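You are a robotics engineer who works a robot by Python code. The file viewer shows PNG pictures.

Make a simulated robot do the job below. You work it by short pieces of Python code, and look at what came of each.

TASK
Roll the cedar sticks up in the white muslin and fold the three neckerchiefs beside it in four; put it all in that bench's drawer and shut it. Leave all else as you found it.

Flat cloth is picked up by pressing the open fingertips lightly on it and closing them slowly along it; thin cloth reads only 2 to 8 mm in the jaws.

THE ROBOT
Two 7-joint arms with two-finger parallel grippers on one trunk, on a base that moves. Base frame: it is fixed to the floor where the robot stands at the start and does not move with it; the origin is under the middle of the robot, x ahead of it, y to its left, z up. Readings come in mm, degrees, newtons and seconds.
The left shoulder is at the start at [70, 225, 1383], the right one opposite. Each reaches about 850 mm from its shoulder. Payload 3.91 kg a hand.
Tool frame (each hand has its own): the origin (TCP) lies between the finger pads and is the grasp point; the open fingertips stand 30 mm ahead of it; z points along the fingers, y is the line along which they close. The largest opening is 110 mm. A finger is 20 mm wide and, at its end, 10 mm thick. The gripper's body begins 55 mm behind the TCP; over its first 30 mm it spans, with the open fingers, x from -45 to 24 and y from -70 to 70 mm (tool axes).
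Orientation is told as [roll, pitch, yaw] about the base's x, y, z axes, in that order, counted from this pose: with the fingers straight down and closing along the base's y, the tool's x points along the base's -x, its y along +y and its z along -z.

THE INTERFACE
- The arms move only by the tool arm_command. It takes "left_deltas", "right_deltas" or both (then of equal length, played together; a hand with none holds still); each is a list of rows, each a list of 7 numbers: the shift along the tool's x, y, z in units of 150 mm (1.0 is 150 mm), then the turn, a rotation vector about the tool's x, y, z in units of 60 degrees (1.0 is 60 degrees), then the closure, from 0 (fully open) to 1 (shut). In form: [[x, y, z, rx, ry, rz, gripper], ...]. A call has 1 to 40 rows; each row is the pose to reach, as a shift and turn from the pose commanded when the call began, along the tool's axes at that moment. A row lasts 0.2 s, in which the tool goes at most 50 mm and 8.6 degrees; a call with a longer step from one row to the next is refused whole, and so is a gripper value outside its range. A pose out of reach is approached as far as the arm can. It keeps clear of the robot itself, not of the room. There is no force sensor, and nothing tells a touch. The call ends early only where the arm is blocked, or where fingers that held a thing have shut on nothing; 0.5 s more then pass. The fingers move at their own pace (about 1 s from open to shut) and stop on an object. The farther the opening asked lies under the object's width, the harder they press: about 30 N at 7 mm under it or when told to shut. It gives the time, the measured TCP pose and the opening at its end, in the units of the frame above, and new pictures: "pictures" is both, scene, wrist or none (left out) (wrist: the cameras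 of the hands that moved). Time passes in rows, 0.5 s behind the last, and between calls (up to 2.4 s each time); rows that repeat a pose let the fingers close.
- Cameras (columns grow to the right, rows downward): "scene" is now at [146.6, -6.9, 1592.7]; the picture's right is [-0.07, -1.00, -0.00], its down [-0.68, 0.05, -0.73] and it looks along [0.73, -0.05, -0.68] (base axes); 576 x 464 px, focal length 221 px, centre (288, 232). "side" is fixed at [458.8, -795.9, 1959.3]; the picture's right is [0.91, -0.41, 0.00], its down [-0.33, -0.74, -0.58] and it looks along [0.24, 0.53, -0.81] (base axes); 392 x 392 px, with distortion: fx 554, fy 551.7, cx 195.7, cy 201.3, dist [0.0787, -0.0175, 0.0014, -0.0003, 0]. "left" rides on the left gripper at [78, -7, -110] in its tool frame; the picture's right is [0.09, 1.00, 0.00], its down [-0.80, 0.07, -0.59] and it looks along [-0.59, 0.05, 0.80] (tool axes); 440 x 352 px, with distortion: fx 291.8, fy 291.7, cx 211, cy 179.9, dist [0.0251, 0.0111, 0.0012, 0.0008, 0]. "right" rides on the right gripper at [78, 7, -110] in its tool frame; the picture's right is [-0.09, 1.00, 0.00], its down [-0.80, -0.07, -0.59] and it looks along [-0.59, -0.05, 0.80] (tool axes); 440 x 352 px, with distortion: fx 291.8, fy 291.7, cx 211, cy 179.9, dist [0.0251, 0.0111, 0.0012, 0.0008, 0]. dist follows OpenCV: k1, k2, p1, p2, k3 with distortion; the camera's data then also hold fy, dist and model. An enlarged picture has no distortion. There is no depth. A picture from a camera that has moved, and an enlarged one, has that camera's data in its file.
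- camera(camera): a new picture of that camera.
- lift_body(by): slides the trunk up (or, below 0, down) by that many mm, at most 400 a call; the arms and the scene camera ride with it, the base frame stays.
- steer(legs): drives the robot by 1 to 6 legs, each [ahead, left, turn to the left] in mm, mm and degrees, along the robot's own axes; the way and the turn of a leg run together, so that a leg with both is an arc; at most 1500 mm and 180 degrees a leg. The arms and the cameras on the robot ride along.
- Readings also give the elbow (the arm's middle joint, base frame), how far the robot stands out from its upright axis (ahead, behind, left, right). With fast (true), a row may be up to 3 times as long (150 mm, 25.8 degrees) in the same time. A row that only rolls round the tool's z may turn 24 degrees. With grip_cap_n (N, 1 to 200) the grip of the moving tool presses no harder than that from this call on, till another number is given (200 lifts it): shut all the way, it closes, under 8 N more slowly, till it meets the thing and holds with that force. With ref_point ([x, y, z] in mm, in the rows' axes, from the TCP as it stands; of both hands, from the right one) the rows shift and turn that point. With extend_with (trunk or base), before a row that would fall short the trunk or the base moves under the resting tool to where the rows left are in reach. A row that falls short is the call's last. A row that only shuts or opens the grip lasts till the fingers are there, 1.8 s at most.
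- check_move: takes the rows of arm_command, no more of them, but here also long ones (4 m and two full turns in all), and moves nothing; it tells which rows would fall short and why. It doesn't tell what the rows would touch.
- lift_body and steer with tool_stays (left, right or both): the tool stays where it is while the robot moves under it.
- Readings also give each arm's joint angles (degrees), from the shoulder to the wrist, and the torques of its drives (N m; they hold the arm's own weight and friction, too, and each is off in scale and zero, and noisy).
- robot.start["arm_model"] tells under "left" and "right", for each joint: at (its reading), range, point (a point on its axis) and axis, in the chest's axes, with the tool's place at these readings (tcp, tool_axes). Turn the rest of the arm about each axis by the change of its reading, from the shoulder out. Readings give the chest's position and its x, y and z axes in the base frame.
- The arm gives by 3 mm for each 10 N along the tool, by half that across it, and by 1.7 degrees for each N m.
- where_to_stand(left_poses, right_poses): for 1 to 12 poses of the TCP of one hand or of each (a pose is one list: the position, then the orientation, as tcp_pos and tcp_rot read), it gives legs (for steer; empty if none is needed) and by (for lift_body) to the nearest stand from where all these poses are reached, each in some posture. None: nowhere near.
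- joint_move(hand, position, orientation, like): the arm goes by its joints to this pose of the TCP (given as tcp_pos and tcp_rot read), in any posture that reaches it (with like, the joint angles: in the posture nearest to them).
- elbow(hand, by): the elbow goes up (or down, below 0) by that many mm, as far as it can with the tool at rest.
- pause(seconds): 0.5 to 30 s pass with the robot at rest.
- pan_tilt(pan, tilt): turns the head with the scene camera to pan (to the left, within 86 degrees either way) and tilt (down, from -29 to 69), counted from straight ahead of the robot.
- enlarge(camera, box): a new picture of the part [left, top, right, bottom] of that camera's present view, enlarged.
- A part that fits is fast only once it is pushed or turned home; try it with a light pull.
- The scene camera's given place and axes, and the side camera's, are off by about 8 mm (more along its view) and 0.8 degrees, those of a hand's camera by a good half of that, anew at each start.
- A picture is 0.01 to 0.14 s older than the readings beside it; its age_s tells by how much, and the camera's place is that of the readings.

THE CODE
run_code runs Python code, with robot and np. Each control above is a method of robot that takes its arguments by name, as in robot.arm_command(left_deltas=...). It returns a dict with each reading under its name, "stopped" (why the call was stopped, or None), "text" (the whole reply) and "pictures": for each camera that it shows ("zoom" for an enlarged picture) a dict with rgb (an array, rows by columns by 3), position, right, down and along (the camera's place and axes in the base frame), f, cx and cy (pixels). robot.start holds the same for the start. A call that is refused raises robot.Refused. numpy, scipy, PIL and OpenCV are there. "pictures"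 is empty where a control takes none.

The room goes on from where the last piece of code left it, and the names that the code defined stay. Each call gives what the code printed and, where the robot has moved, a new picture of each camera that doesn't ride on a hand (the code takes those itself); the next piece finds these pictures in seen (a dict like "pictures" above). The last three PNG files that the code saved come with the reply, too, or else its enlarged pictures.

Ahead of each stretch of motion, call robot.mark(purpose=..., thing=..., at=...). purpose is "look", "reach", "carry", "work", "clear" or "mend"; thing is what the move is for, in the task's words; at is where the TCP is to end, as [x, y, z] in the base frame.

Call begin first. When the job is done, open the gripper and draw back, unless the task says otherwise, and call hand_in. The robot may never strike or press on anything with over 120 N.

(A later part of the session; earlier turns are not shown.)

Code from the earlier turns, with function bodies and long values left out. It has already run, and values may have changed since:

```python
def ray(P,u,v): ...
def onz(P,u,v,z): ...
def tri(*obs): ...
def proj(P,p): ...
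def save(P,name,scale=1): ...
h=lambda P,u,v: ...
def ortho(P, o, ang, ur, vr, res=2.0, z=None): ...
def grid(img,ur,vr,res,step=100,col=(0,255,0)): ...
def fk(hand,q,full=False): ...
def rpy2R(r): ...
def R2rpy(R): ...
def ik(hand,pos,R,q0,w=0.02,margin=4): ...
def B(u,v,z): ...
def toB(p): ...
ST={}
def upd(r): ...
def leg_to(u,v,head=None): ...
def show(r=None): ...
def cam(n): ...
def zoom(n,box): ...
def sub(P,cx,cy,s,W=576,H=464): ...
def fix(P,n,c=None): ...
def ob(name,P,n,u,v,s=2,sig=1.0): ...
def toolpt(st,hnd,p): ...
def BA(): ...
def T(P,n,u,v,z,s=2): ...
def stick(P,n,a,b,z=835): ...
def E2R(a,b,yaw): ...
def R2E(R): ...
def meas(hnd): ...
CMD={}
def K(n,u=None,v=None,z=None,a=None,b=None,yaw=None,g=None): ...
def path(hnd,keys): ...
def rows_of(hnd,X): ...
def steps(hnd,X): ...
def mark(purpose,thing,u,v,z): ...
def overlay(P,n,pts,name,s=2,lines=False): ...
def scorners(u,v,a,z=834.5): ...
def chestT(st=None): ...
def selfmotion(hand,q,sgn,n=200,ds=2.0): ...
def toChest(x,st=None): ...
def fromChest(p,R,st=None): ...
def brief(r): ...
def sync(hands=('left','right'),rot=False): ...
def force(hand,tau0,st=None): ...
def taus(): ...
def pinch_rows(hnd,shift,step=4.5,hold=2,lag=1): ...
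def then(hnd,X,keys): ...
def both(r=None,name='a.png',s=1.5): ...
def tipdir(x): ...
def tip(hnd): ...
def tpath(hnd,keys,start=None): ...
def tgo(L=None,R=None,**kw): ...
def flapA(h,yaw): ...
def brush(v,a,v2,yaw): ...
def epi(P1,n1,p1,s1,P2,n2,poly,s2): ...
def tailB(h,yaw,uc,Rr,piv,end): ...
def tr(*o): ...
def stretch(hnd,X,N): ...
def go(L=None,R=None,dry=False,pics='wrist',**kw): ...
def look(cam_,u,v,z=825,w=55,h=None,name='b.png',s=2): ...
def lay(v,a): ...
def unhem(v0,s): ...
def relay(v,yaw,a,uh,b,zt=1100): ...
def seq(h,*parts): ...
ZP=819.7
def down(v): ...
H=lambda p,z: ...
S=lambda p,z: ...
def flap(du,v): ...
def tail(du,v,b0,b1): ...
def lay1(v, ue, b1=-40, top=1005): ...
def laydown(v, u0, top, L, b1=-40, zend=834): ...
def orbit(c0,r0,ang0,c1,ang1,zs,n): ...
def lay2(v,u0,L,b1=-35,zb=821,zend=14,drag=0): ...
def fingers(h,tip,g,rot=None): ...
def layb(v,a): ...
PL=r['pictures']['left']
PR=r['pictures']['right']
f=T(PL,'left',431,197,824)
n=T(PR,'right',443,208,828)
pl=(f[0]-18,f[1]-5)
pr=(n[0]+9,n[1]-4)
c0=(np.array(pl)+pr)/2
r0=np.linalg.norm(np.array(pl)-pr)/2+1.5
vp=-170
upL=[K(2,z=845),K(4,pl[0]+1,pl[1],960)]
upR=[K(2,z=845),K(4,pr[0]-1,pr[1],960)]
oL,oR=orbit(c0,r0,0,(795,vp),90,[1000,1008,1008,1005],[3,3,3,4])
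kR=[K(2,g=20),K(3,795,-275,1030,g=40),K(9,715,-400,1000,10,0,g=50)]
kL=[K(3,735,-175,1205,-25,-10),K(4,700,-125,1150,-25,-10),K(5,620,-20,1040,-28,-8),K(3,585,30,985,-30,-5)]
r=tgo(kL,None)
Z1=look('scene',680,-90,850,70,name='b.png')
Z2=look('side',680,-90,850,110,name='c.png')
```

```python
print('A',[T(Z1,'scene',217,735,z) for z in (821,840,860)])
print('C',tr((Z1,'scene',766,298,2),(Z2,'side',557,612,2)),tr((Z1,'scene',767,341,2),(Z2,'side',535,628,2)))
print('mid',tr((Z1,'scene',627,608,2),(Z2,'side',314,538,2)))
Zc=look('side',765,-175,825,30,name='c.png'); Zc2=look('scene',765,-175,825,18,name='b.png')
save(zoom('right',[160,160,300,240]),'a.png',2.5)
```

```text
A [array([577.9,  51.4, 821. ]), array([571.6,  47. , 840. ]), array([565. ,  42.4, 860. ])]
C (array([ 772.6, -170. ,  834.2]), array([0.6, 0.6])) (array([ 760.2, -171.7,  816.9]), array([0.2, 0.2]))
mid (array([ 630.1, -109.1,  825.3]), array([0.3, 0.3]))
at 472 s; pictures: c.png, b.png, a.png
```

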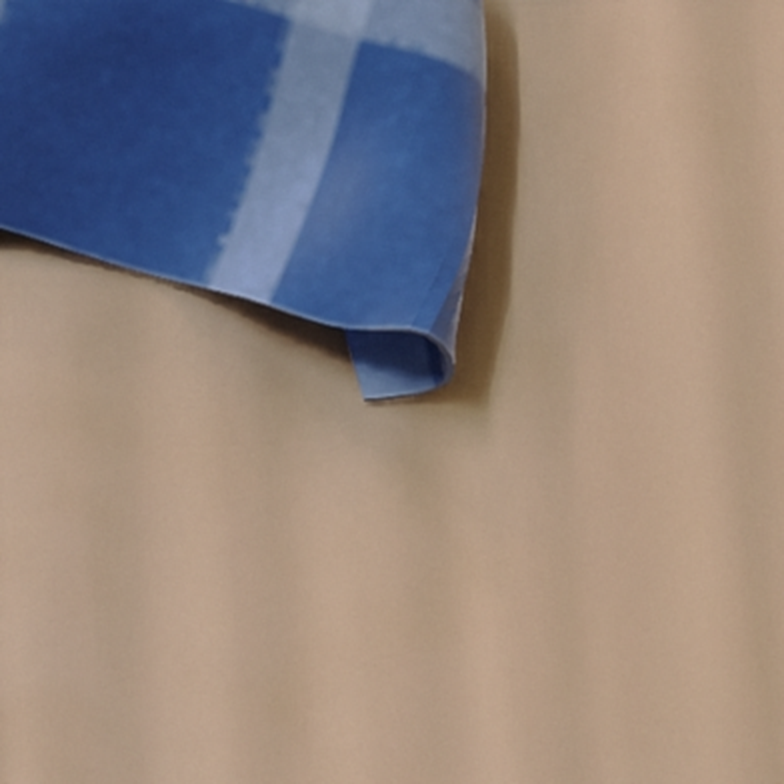

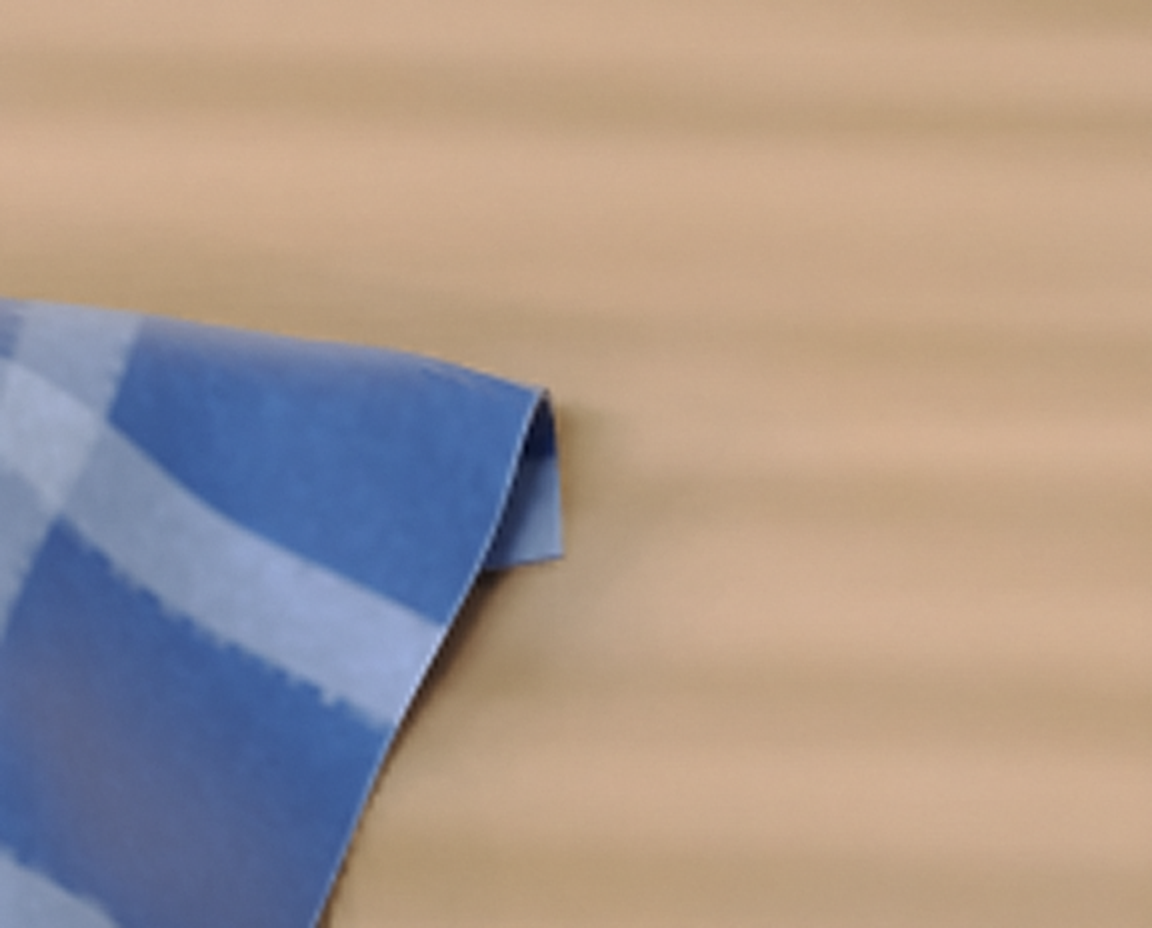

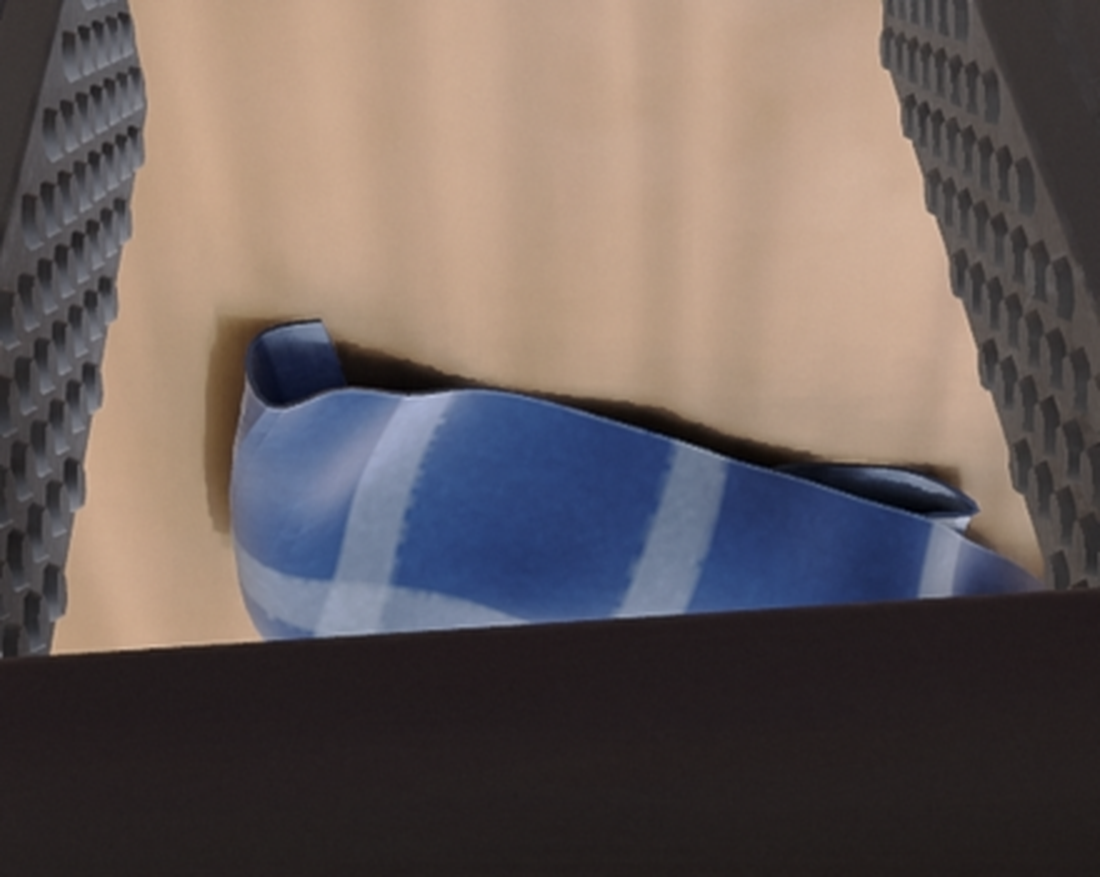

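```python
kL=[K(3,598,62,950,-30,-3),K(3,630,115,895,-30,0),K(3,662,165,842,-30,0),K(2,664,168,842,g=20),K(4,655,195,900,-15,0,g=40)]
kR=[K(10,750,-230,900,5,0,100,34),K(5,765,-172,850,0,0,105,34)]
tgo(kL,kR,dry=True)
mark('mend','blue neckerchief',655,203,929)
r=tgo(kL,kR)
both(r,'a.png',2); show()
PL=r['pictures']['left']; PR=r['pictures']['right']
Z1=look('scene',660,0,830,70,name='b.png')
Z2=look('side',660,0,830,110,name='c.png')
```

```text
15 rows {'left': (np.float64(32.1), np.float64(5.2)), 'right': (np.float64(27.0), np.float64(1.8))}
every row is in reach
left at [654.6 202.7 927.2 -15.2   0.  -90.1] err [-0.4 -0.  -1.8 -0.2  0.  -0.1] open 40.6 q [  92   68 -120  102  -54    8   33]
right at [ 766.4 -172.8  880.2    0.1   -0.2  105. ] err [ 1.4 -0.8  0.2  0.1 -0.2  0. ] open 35.3 q [  86    9 -123   66  -57   10   46]
left [654.6 202.7 927.2] [  0.  -15.2 -90.1] open 40.6 q [  92.   68. -120.  102.  -54.    8.   33.] elb [ 427.  394. 1318.]
right [ 766.4 -172.8  880.2] [ -0.2  -0.1 105. ] open 35.3 q [  86.    9. -123.   66.  -57.   10.   46.] elb [ 593. -357. 1294.]
t 476.3 base [ 224.1 -100.3] -19.6 chest z 1322.7 stopped None
at 476 s; pictures: scene, side, a.png, b.png, c.png
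```

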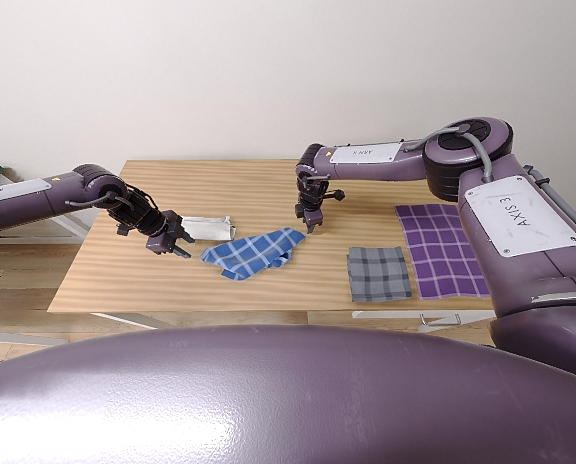

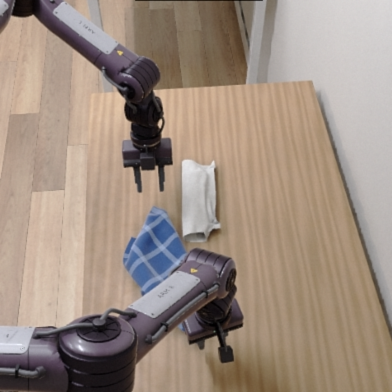

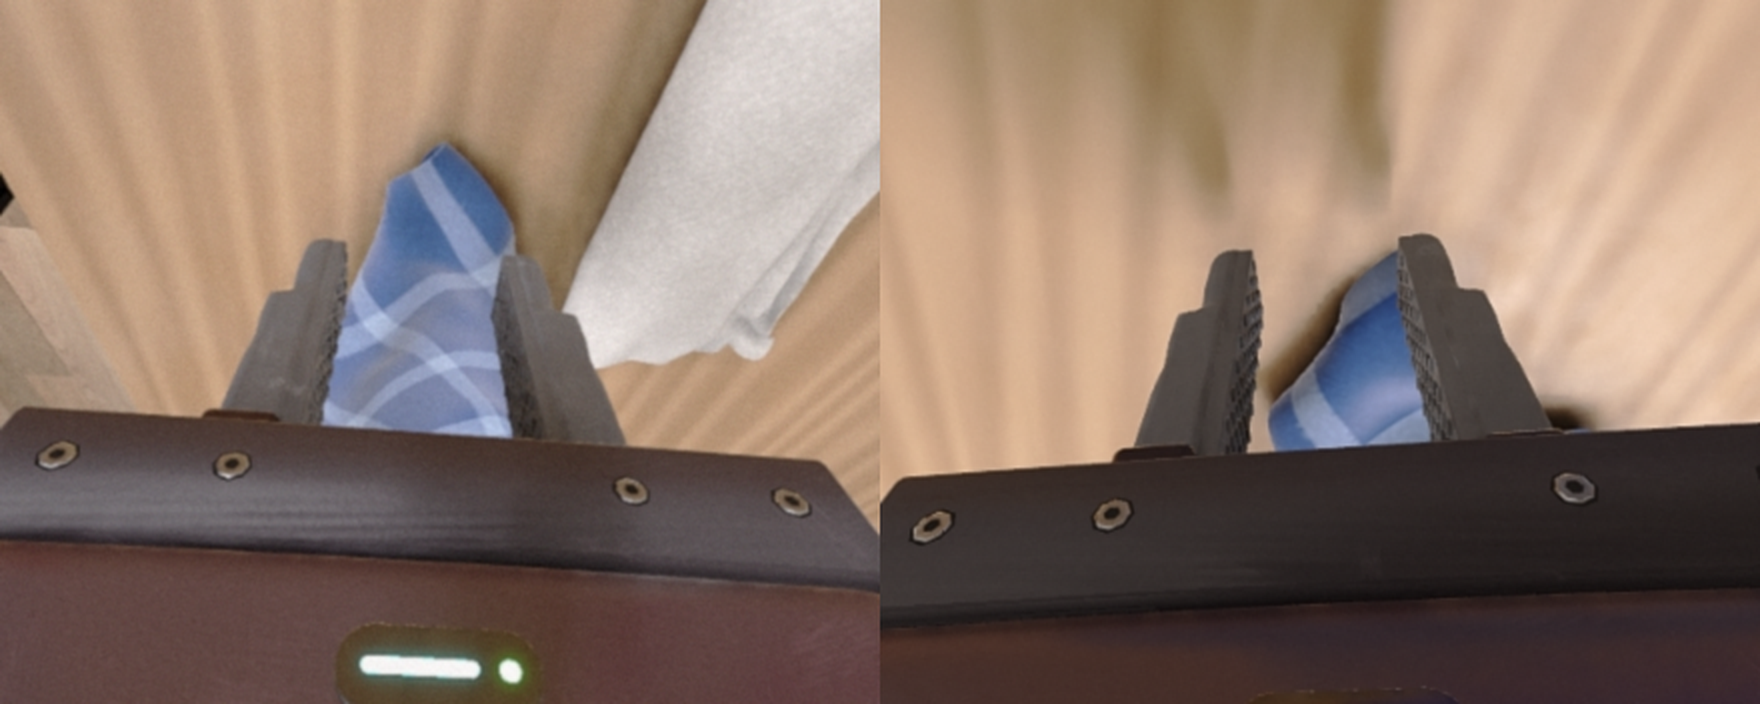

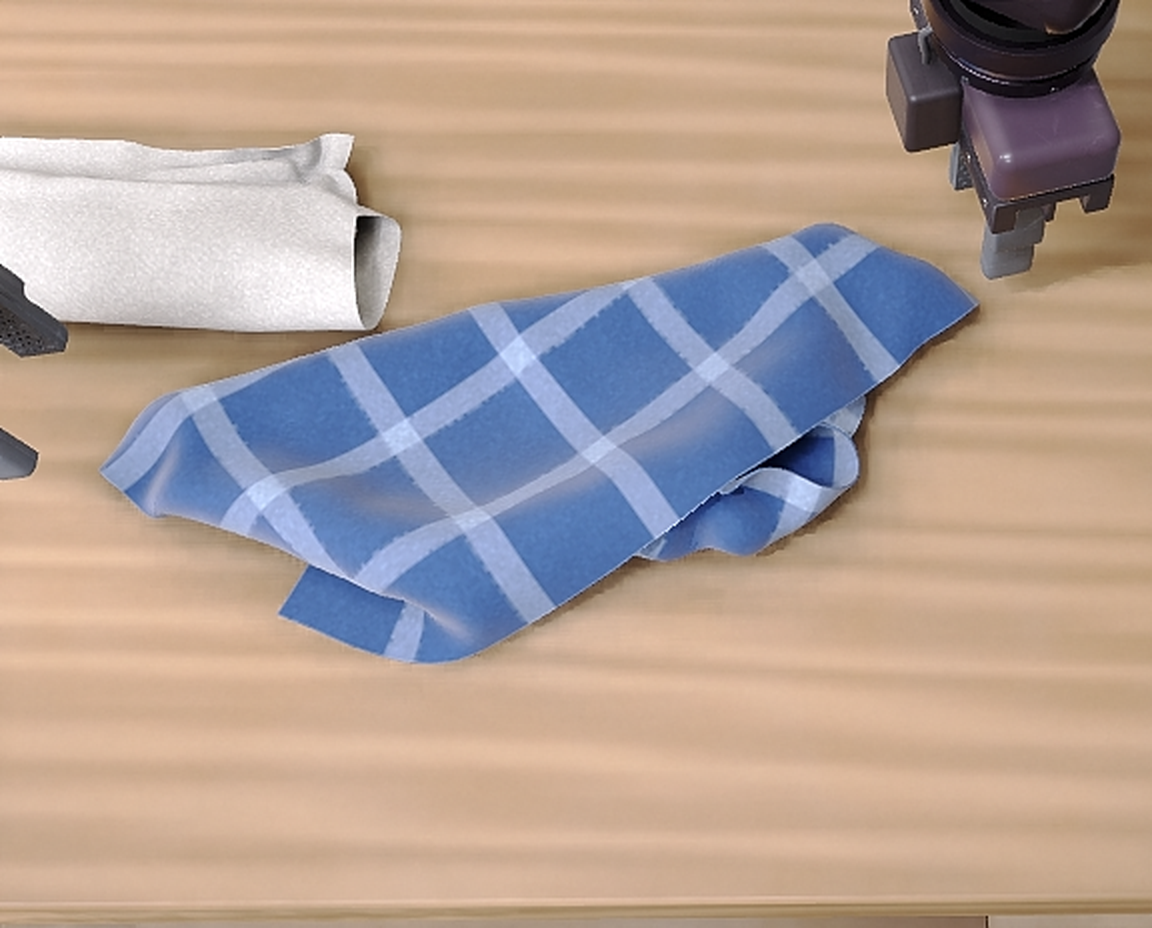

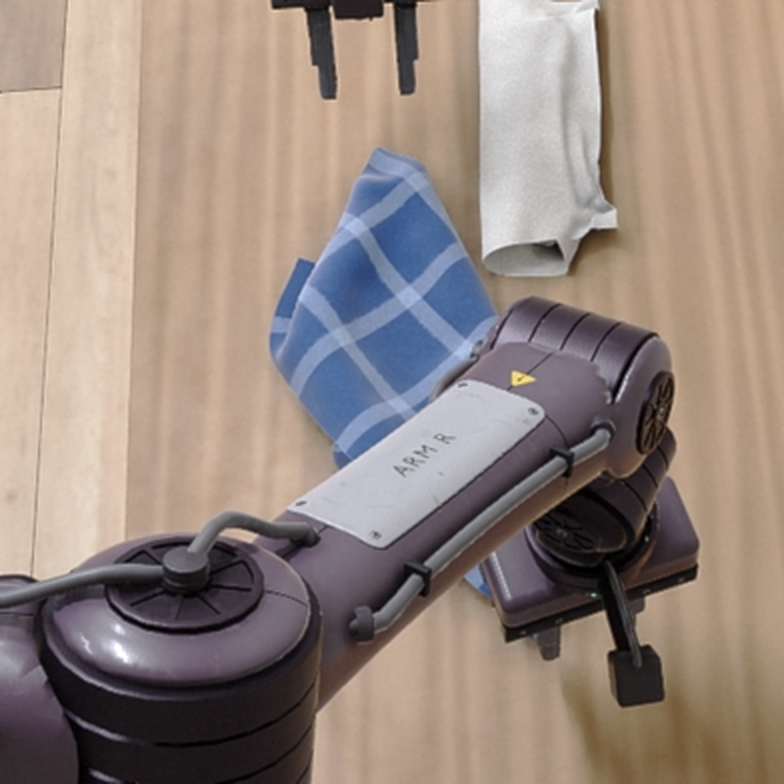

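```python
A=T(Z1,'scene',279,613,821.5); A2=T(Z1,'scene',388,657,821.5); A3=T(Z1,'scene',308,567,821.5); print(A,A2,A3)
C=[T(Z1,'scene',979,305,z) for z in(821,830)]; C2=T(Z1,'scene',897,370,828); print(C,C2,T(Z1,'scene',935,265,828))
eA=(A2-A)[:2]; eA/=np.linalg.norm(eA); nA=np.array([-eA[1],eA[0]])
C=T(Z1,'scene',979,305,825); eC=(C2-C)[:2]; eC/=np.linalg.norm(eC); nC=np.array([eC[1],-eC[0]])
yA=np.degrees(np.arctan2(eA[0],-eA[1])); yC=np.degrees(np.arctan2(-eC[0],eC[1])); print(eA,nA,yA,eC,nC,yC)
pA=A[:2]+eA*24+nA*7; pC=C[:2]+eC*24+nC*7; print(pA,pC)
kL=[K(7,pA[0]+5,pA[1]+30,880,0,0,yA-15,40),K(4,*pA,845,0,0,yA,40)]
kR=[K(3,z=862),K(6,pC[0],pC[1]-5,862,0,0,yC+8,40),K(2,*pC,850,0,0,yC,40)]
tgo(kL,kR,dry=True)
mark('mend','blue neckerchief',*pA,875)
r=tgo(kL,kR); both(r,'a.png',2); show()
PL=r['pictures']['left']; PR=r['pictures']['right']
ZL=zoom('left',[90,40,330,232]); ZR=zoom('right',[100,40,340,232])
overlay(ZL,'left',fingers('left',(*pA,821),40),'b.png'); overlay(ZR,'right',fingers('right',(*pC,821),40),'c.png')
```

```text
[600.7 115.1 821.5] [582.9  69.4 821.5] [620.1 106.5 821.5]
[array([ 742.8, -168.5,  821. ]), array([ 737.7, -167.7,  830. ])] [ 707.  -131.9  828. ] [ 758.9 -149.3  828. ]
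[-0.4 -0.9] [ 0.9 -0.4] -21.352902085561503 [-0.7  0.7] [0.7 0.7] 42.76752864707791
[598.5  90.2] [ 729.4 -145.8]
stretched to 17
17 rows {'left': (np.float64(12.5), np.float64(7.0)), 'right': (np.float64(6.4), np.float64(7.9))}
every row is in reach
stretched to 17
left at [598.2  89.9 873.9  -0.4   0.1 -21.5] err [-0.3 -0.3 -1.1 -0.4  0.1 -0.1] open 40.6 q [  80   47 -115  110  -61  -18  129]
right at [ 730.3 -146.5  880.3    0.1   -0.3   42.8] err [ 0.9 -0.8  0.3  0.1 -0.3  0. ] open 38.3 q [  79   12 -109   71  -67   -4  107]
left [598.2  89.9 873.9] [ -0.4   0.  -21.5] open 40.6 q [  80.   47. -115.  110.  -61.  -18.  129.] elb [ 509.  329. 1275.]
right [ 730.3 -146.5  880.3] [-0.1 -0.3 42.8] open 38.3 q [  79.   12. -109.   71.  -67.   -4.  107.] elb [ 586. -371. 1260.]
t 480.1 base [ 224.1 -100.3] -19.6 chest z 1322.7 stopped None
at 480 s; pictures: scene, side, a.png, b.png, c.png
```

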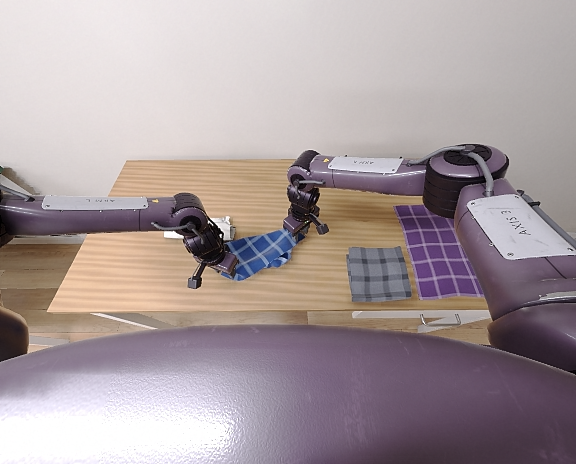

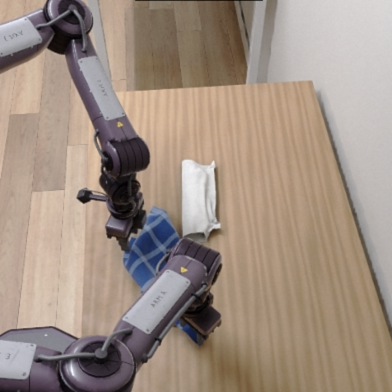

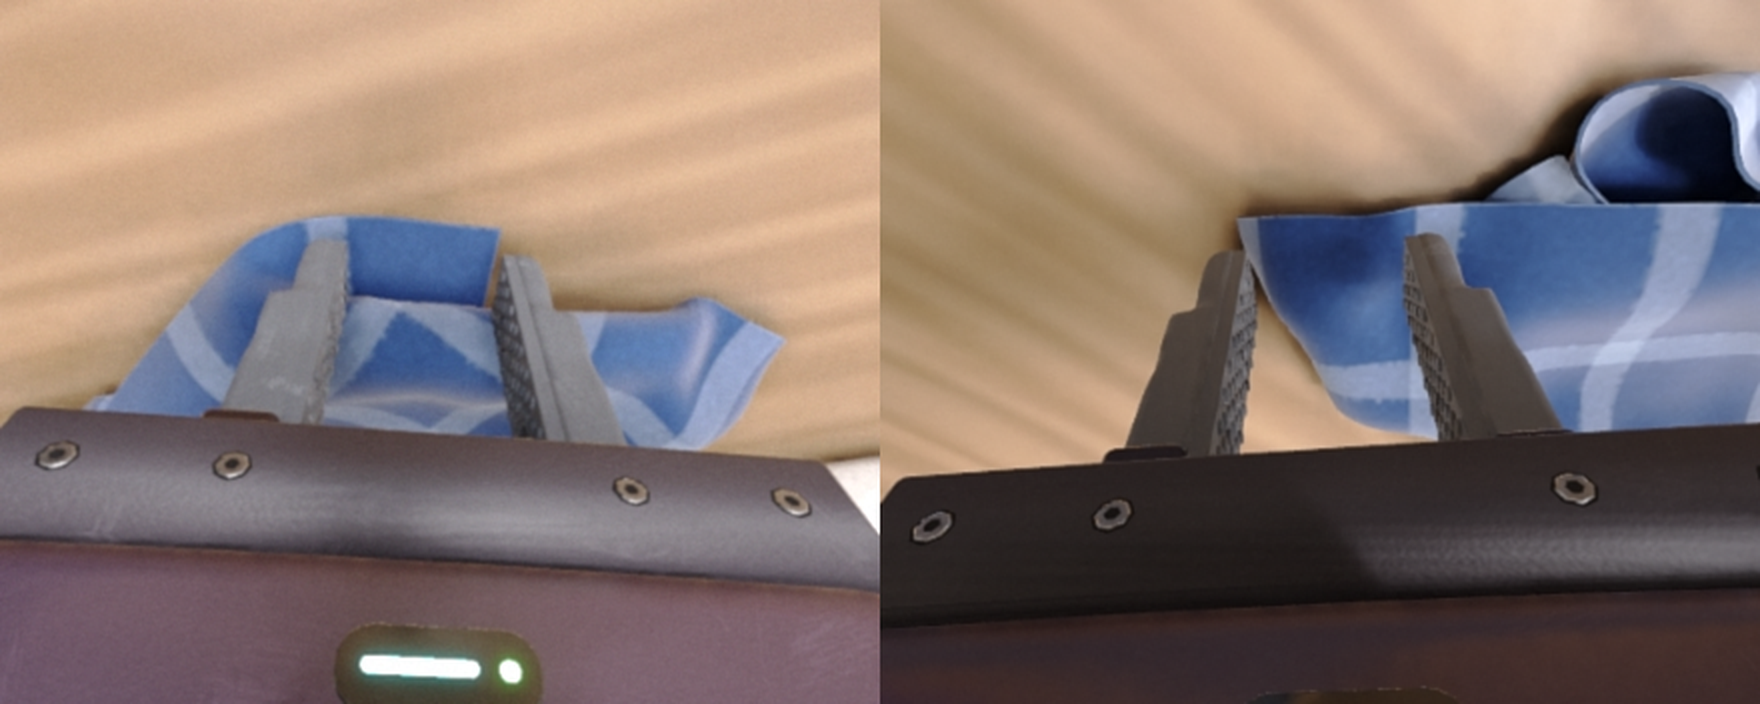

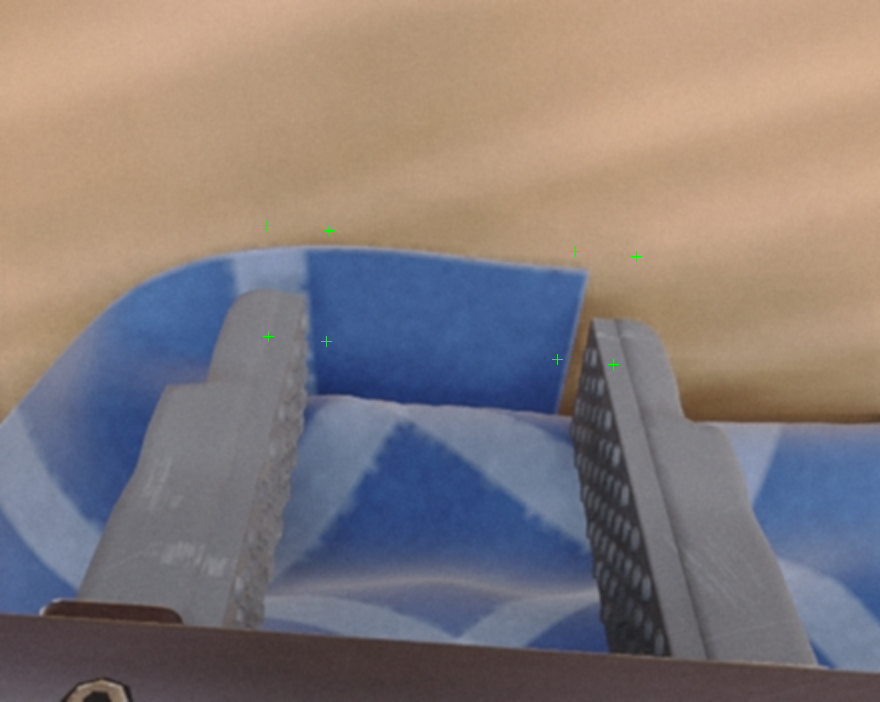

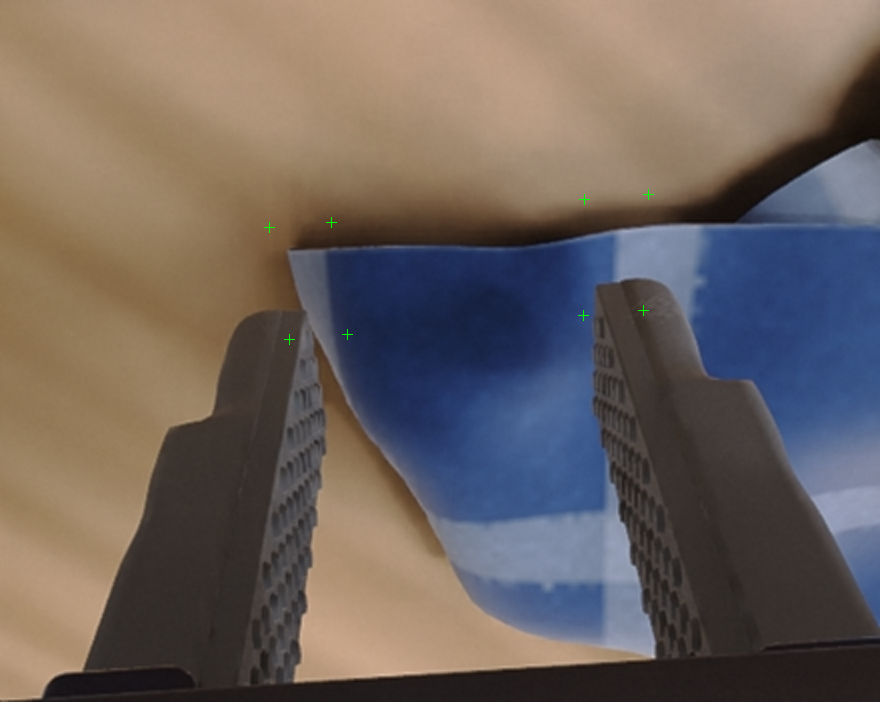

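```python
def pinch_rows(hnd,shift,step=4.5,hold=3,lag=0):
    c=CMD[hnd].copy(); g0=c[6]; n=max(1,int(np.ceil((g0-14)/step))); X=[]
    gs=list(np.linspace(g0,14,n+1)[1:])+[0]*hold if g0>15 else [0]*hold
    for i,g in enumerate(gs):
        x=c.copy(); x[6]=g; x[:2]+=np.array(shift)*np.clip((i+1)/(n+2),0,1); X.append(x)
    return np.array(X)
def shut_ok(lo=0.9,hi=8):
    o=[ST['left_opening'],ST['right_opening']]
    if max(o)>hi:
        upd(robot.pause(seconds=0.6)); o=[ST['left_opening'],ST['right_opening']]
    print('jaws',o); return min(o)>lo and max(o)<=hi
pA=A[:2]+eA*27+nA*7; pC=C[:2]+eC*17+nC*5
mark('mend','blue neckerchief',*pA,850)
r=go(seq('left',('t',[K(3,*pA,824),K(1,z=ZP),K(1)]),('p',(0,0),4.0)),seq('right',('t',[K(3,*pC,824),K(1,z=ZP+.5),K(1)]),('p',(0,0),4.0)))
ok=shut_ok(); both(None,'c.png',2)
if ok:
    r=tgo([K(2,z=845),K(6,660,55,1000,0,-5,-20)],[K(2,z=845),K(6,740,-190,1000,0,-5,30)])
    both(r,'a.png',2)
Z1=look('scene',700,-60,920,100,name='b.png')
```

```text
left at [598.   85.2 851.6  -0.6  -0.5 -21.4] err [ 0.5 -2.2  1.9 -0.6 -0.5 -0.1] open 4.0 q [  76   46 -116  107  -57  -19  127]
right at [ 732.3 -150.2  851.8    0.4    0.1   43. ] err [-0.3  2.1  1.6  0.4  0.1  0.2] open 4.0 q [  76   10 -110   66  -64   -4  104]
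jaws [4.0, 4.0]
left at [ 656.4   55.  1029.3   -0.1   -5.   -20.1] err [-1.  -0.  -0.6 -0.1  0.  -0.1] open 2.3 q [ 103   43 -111  117  -73   -2  143]
right at [ 737.6 -191.2 1029.5   -0.1   -5.2   30.3] err [ 0.3 -1.2 -0.4 -0.1 -0.2  0.3] open 2.6 q [ 101   24 -110   93  -72    4  129]
at 491 s; pictures: scene, side, c.png, a.png, b.png
```

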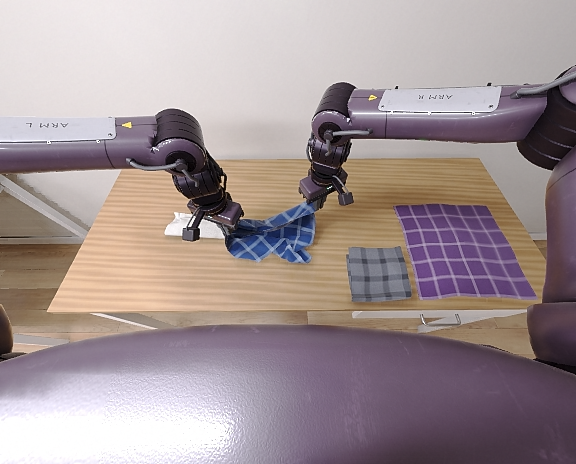

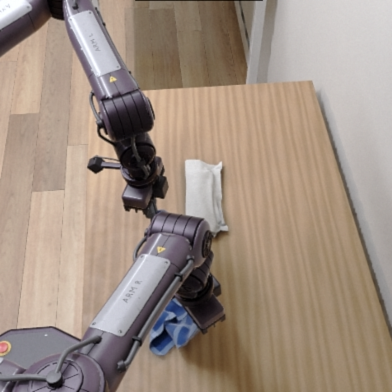

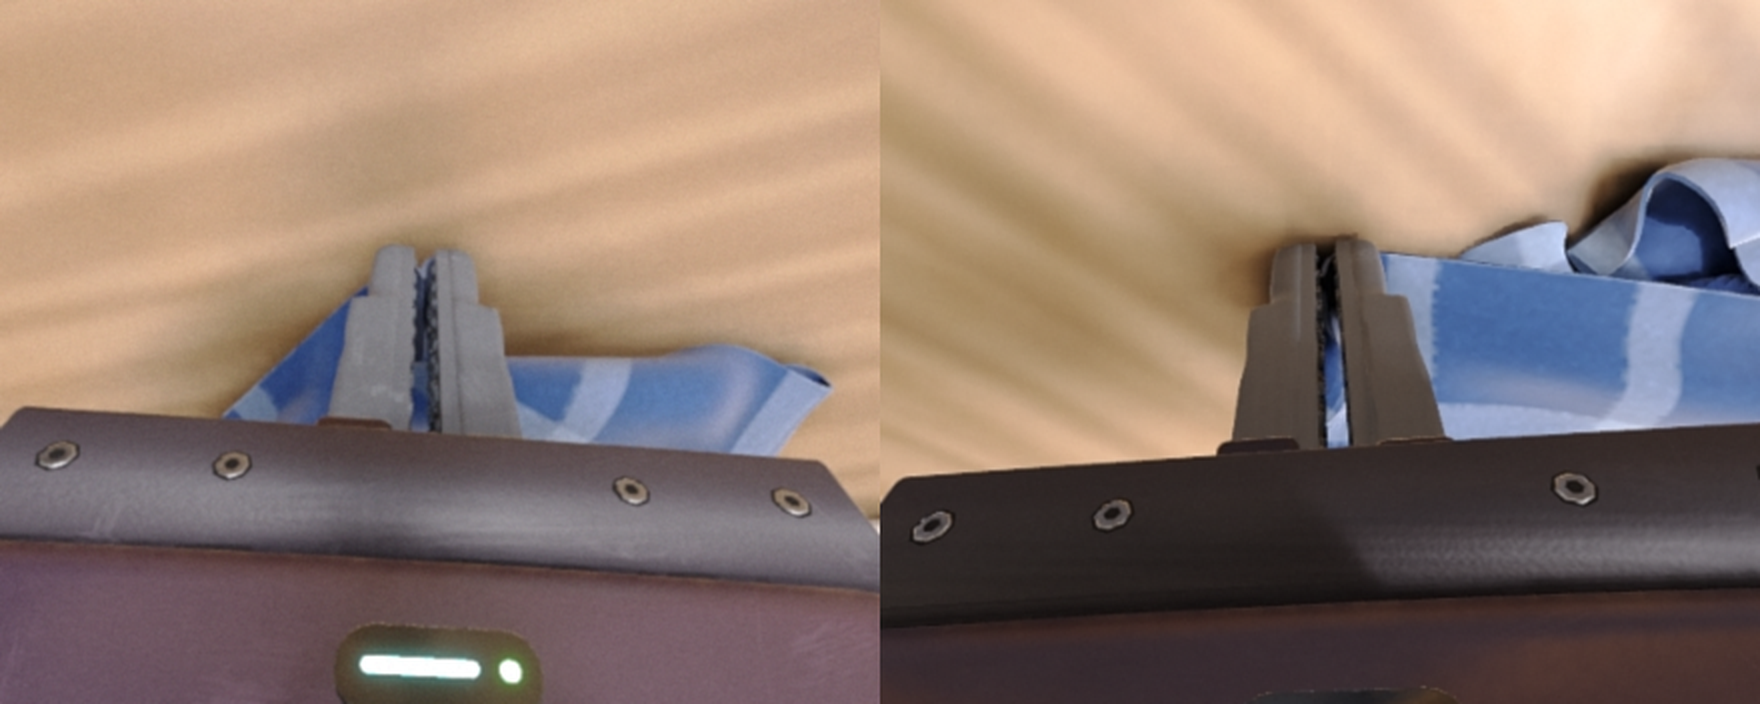

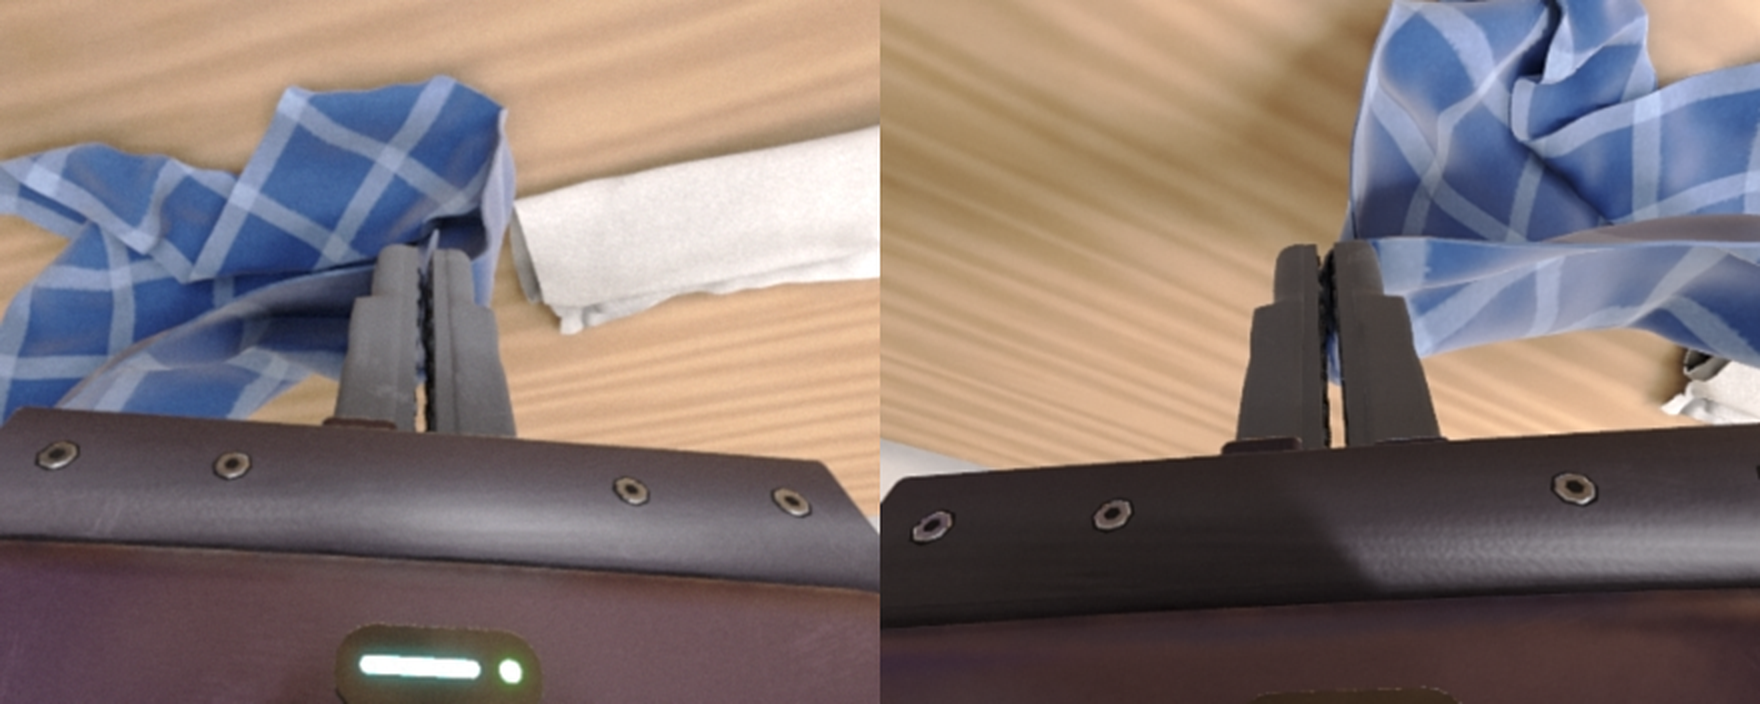

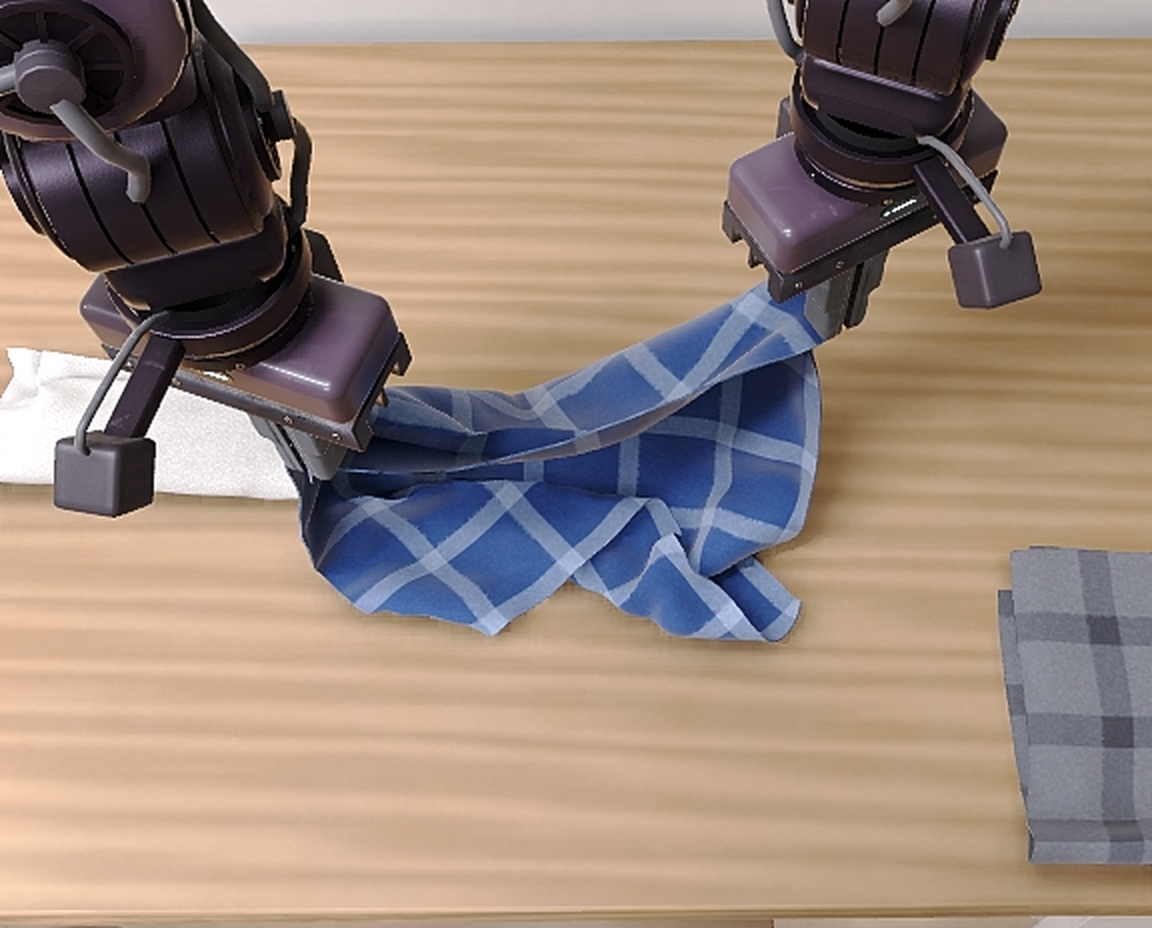

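```python
vc=-112
kL=[K(4,700,22,1100,0,-12,-12),K(6,850,vc+137,1220,0,-25,-6)]
kR=[K(4,755,-238,1100,0,-12,18),K(6,850,vc-137,1220,0,-25,6)]
tgo(kL,kR,dry=True)
mark('mend','blue neckerchief',837,vc+137,1247)
r=tgo(kL,kR); both(r,'a.png',2); show()
Z1=look('scene',850,vc,1040,130,name='b.png')
Z2=look('scene',770,200,830,45,name='c.png')
```

```text
10 rows {'left': (np.float64(41.4), np.float64(3.5)), 'right': (np.float64(36.8), np.float64(4.6))}
every row is in reach
left at [ 837.    24.2 1248.2   -0.4  -25.3   -6.1] err [-0.3 -0.8  1.  -0.4 -0.3 -0.1] open 2.3 q [ 126   26 -112   87  -73   11  144]
right at [ 838.6 -250.4 1248.3    0.3  -25.3    6. ] err [ 1.3 -1.4  1.1  0.3 -0.3  0. ] open 2.6 q [ 127   29 -113   87  -73   11  142]
left [ 837.    24.2 1248.2] [  2.5 -25.2  -6.6] open 2.3 q [ 126.   26. -112.   87.  -73.   11.  144.] elb [ 524.  239. 1482.]
right [ 838.6 -250.4 1248.3] [ -2.5 -25.2   6.5] open 2.6 q [ 127.   29. -113.   87.  -73.   11.  142.] elb [ 517. -458. 1480.]
t 493.9 base [ 224.1 -100.3] -19.6 chest z 1323.6 stopped None
at 495 s; pictures: scene, side, a.png, b.png, c.png
```

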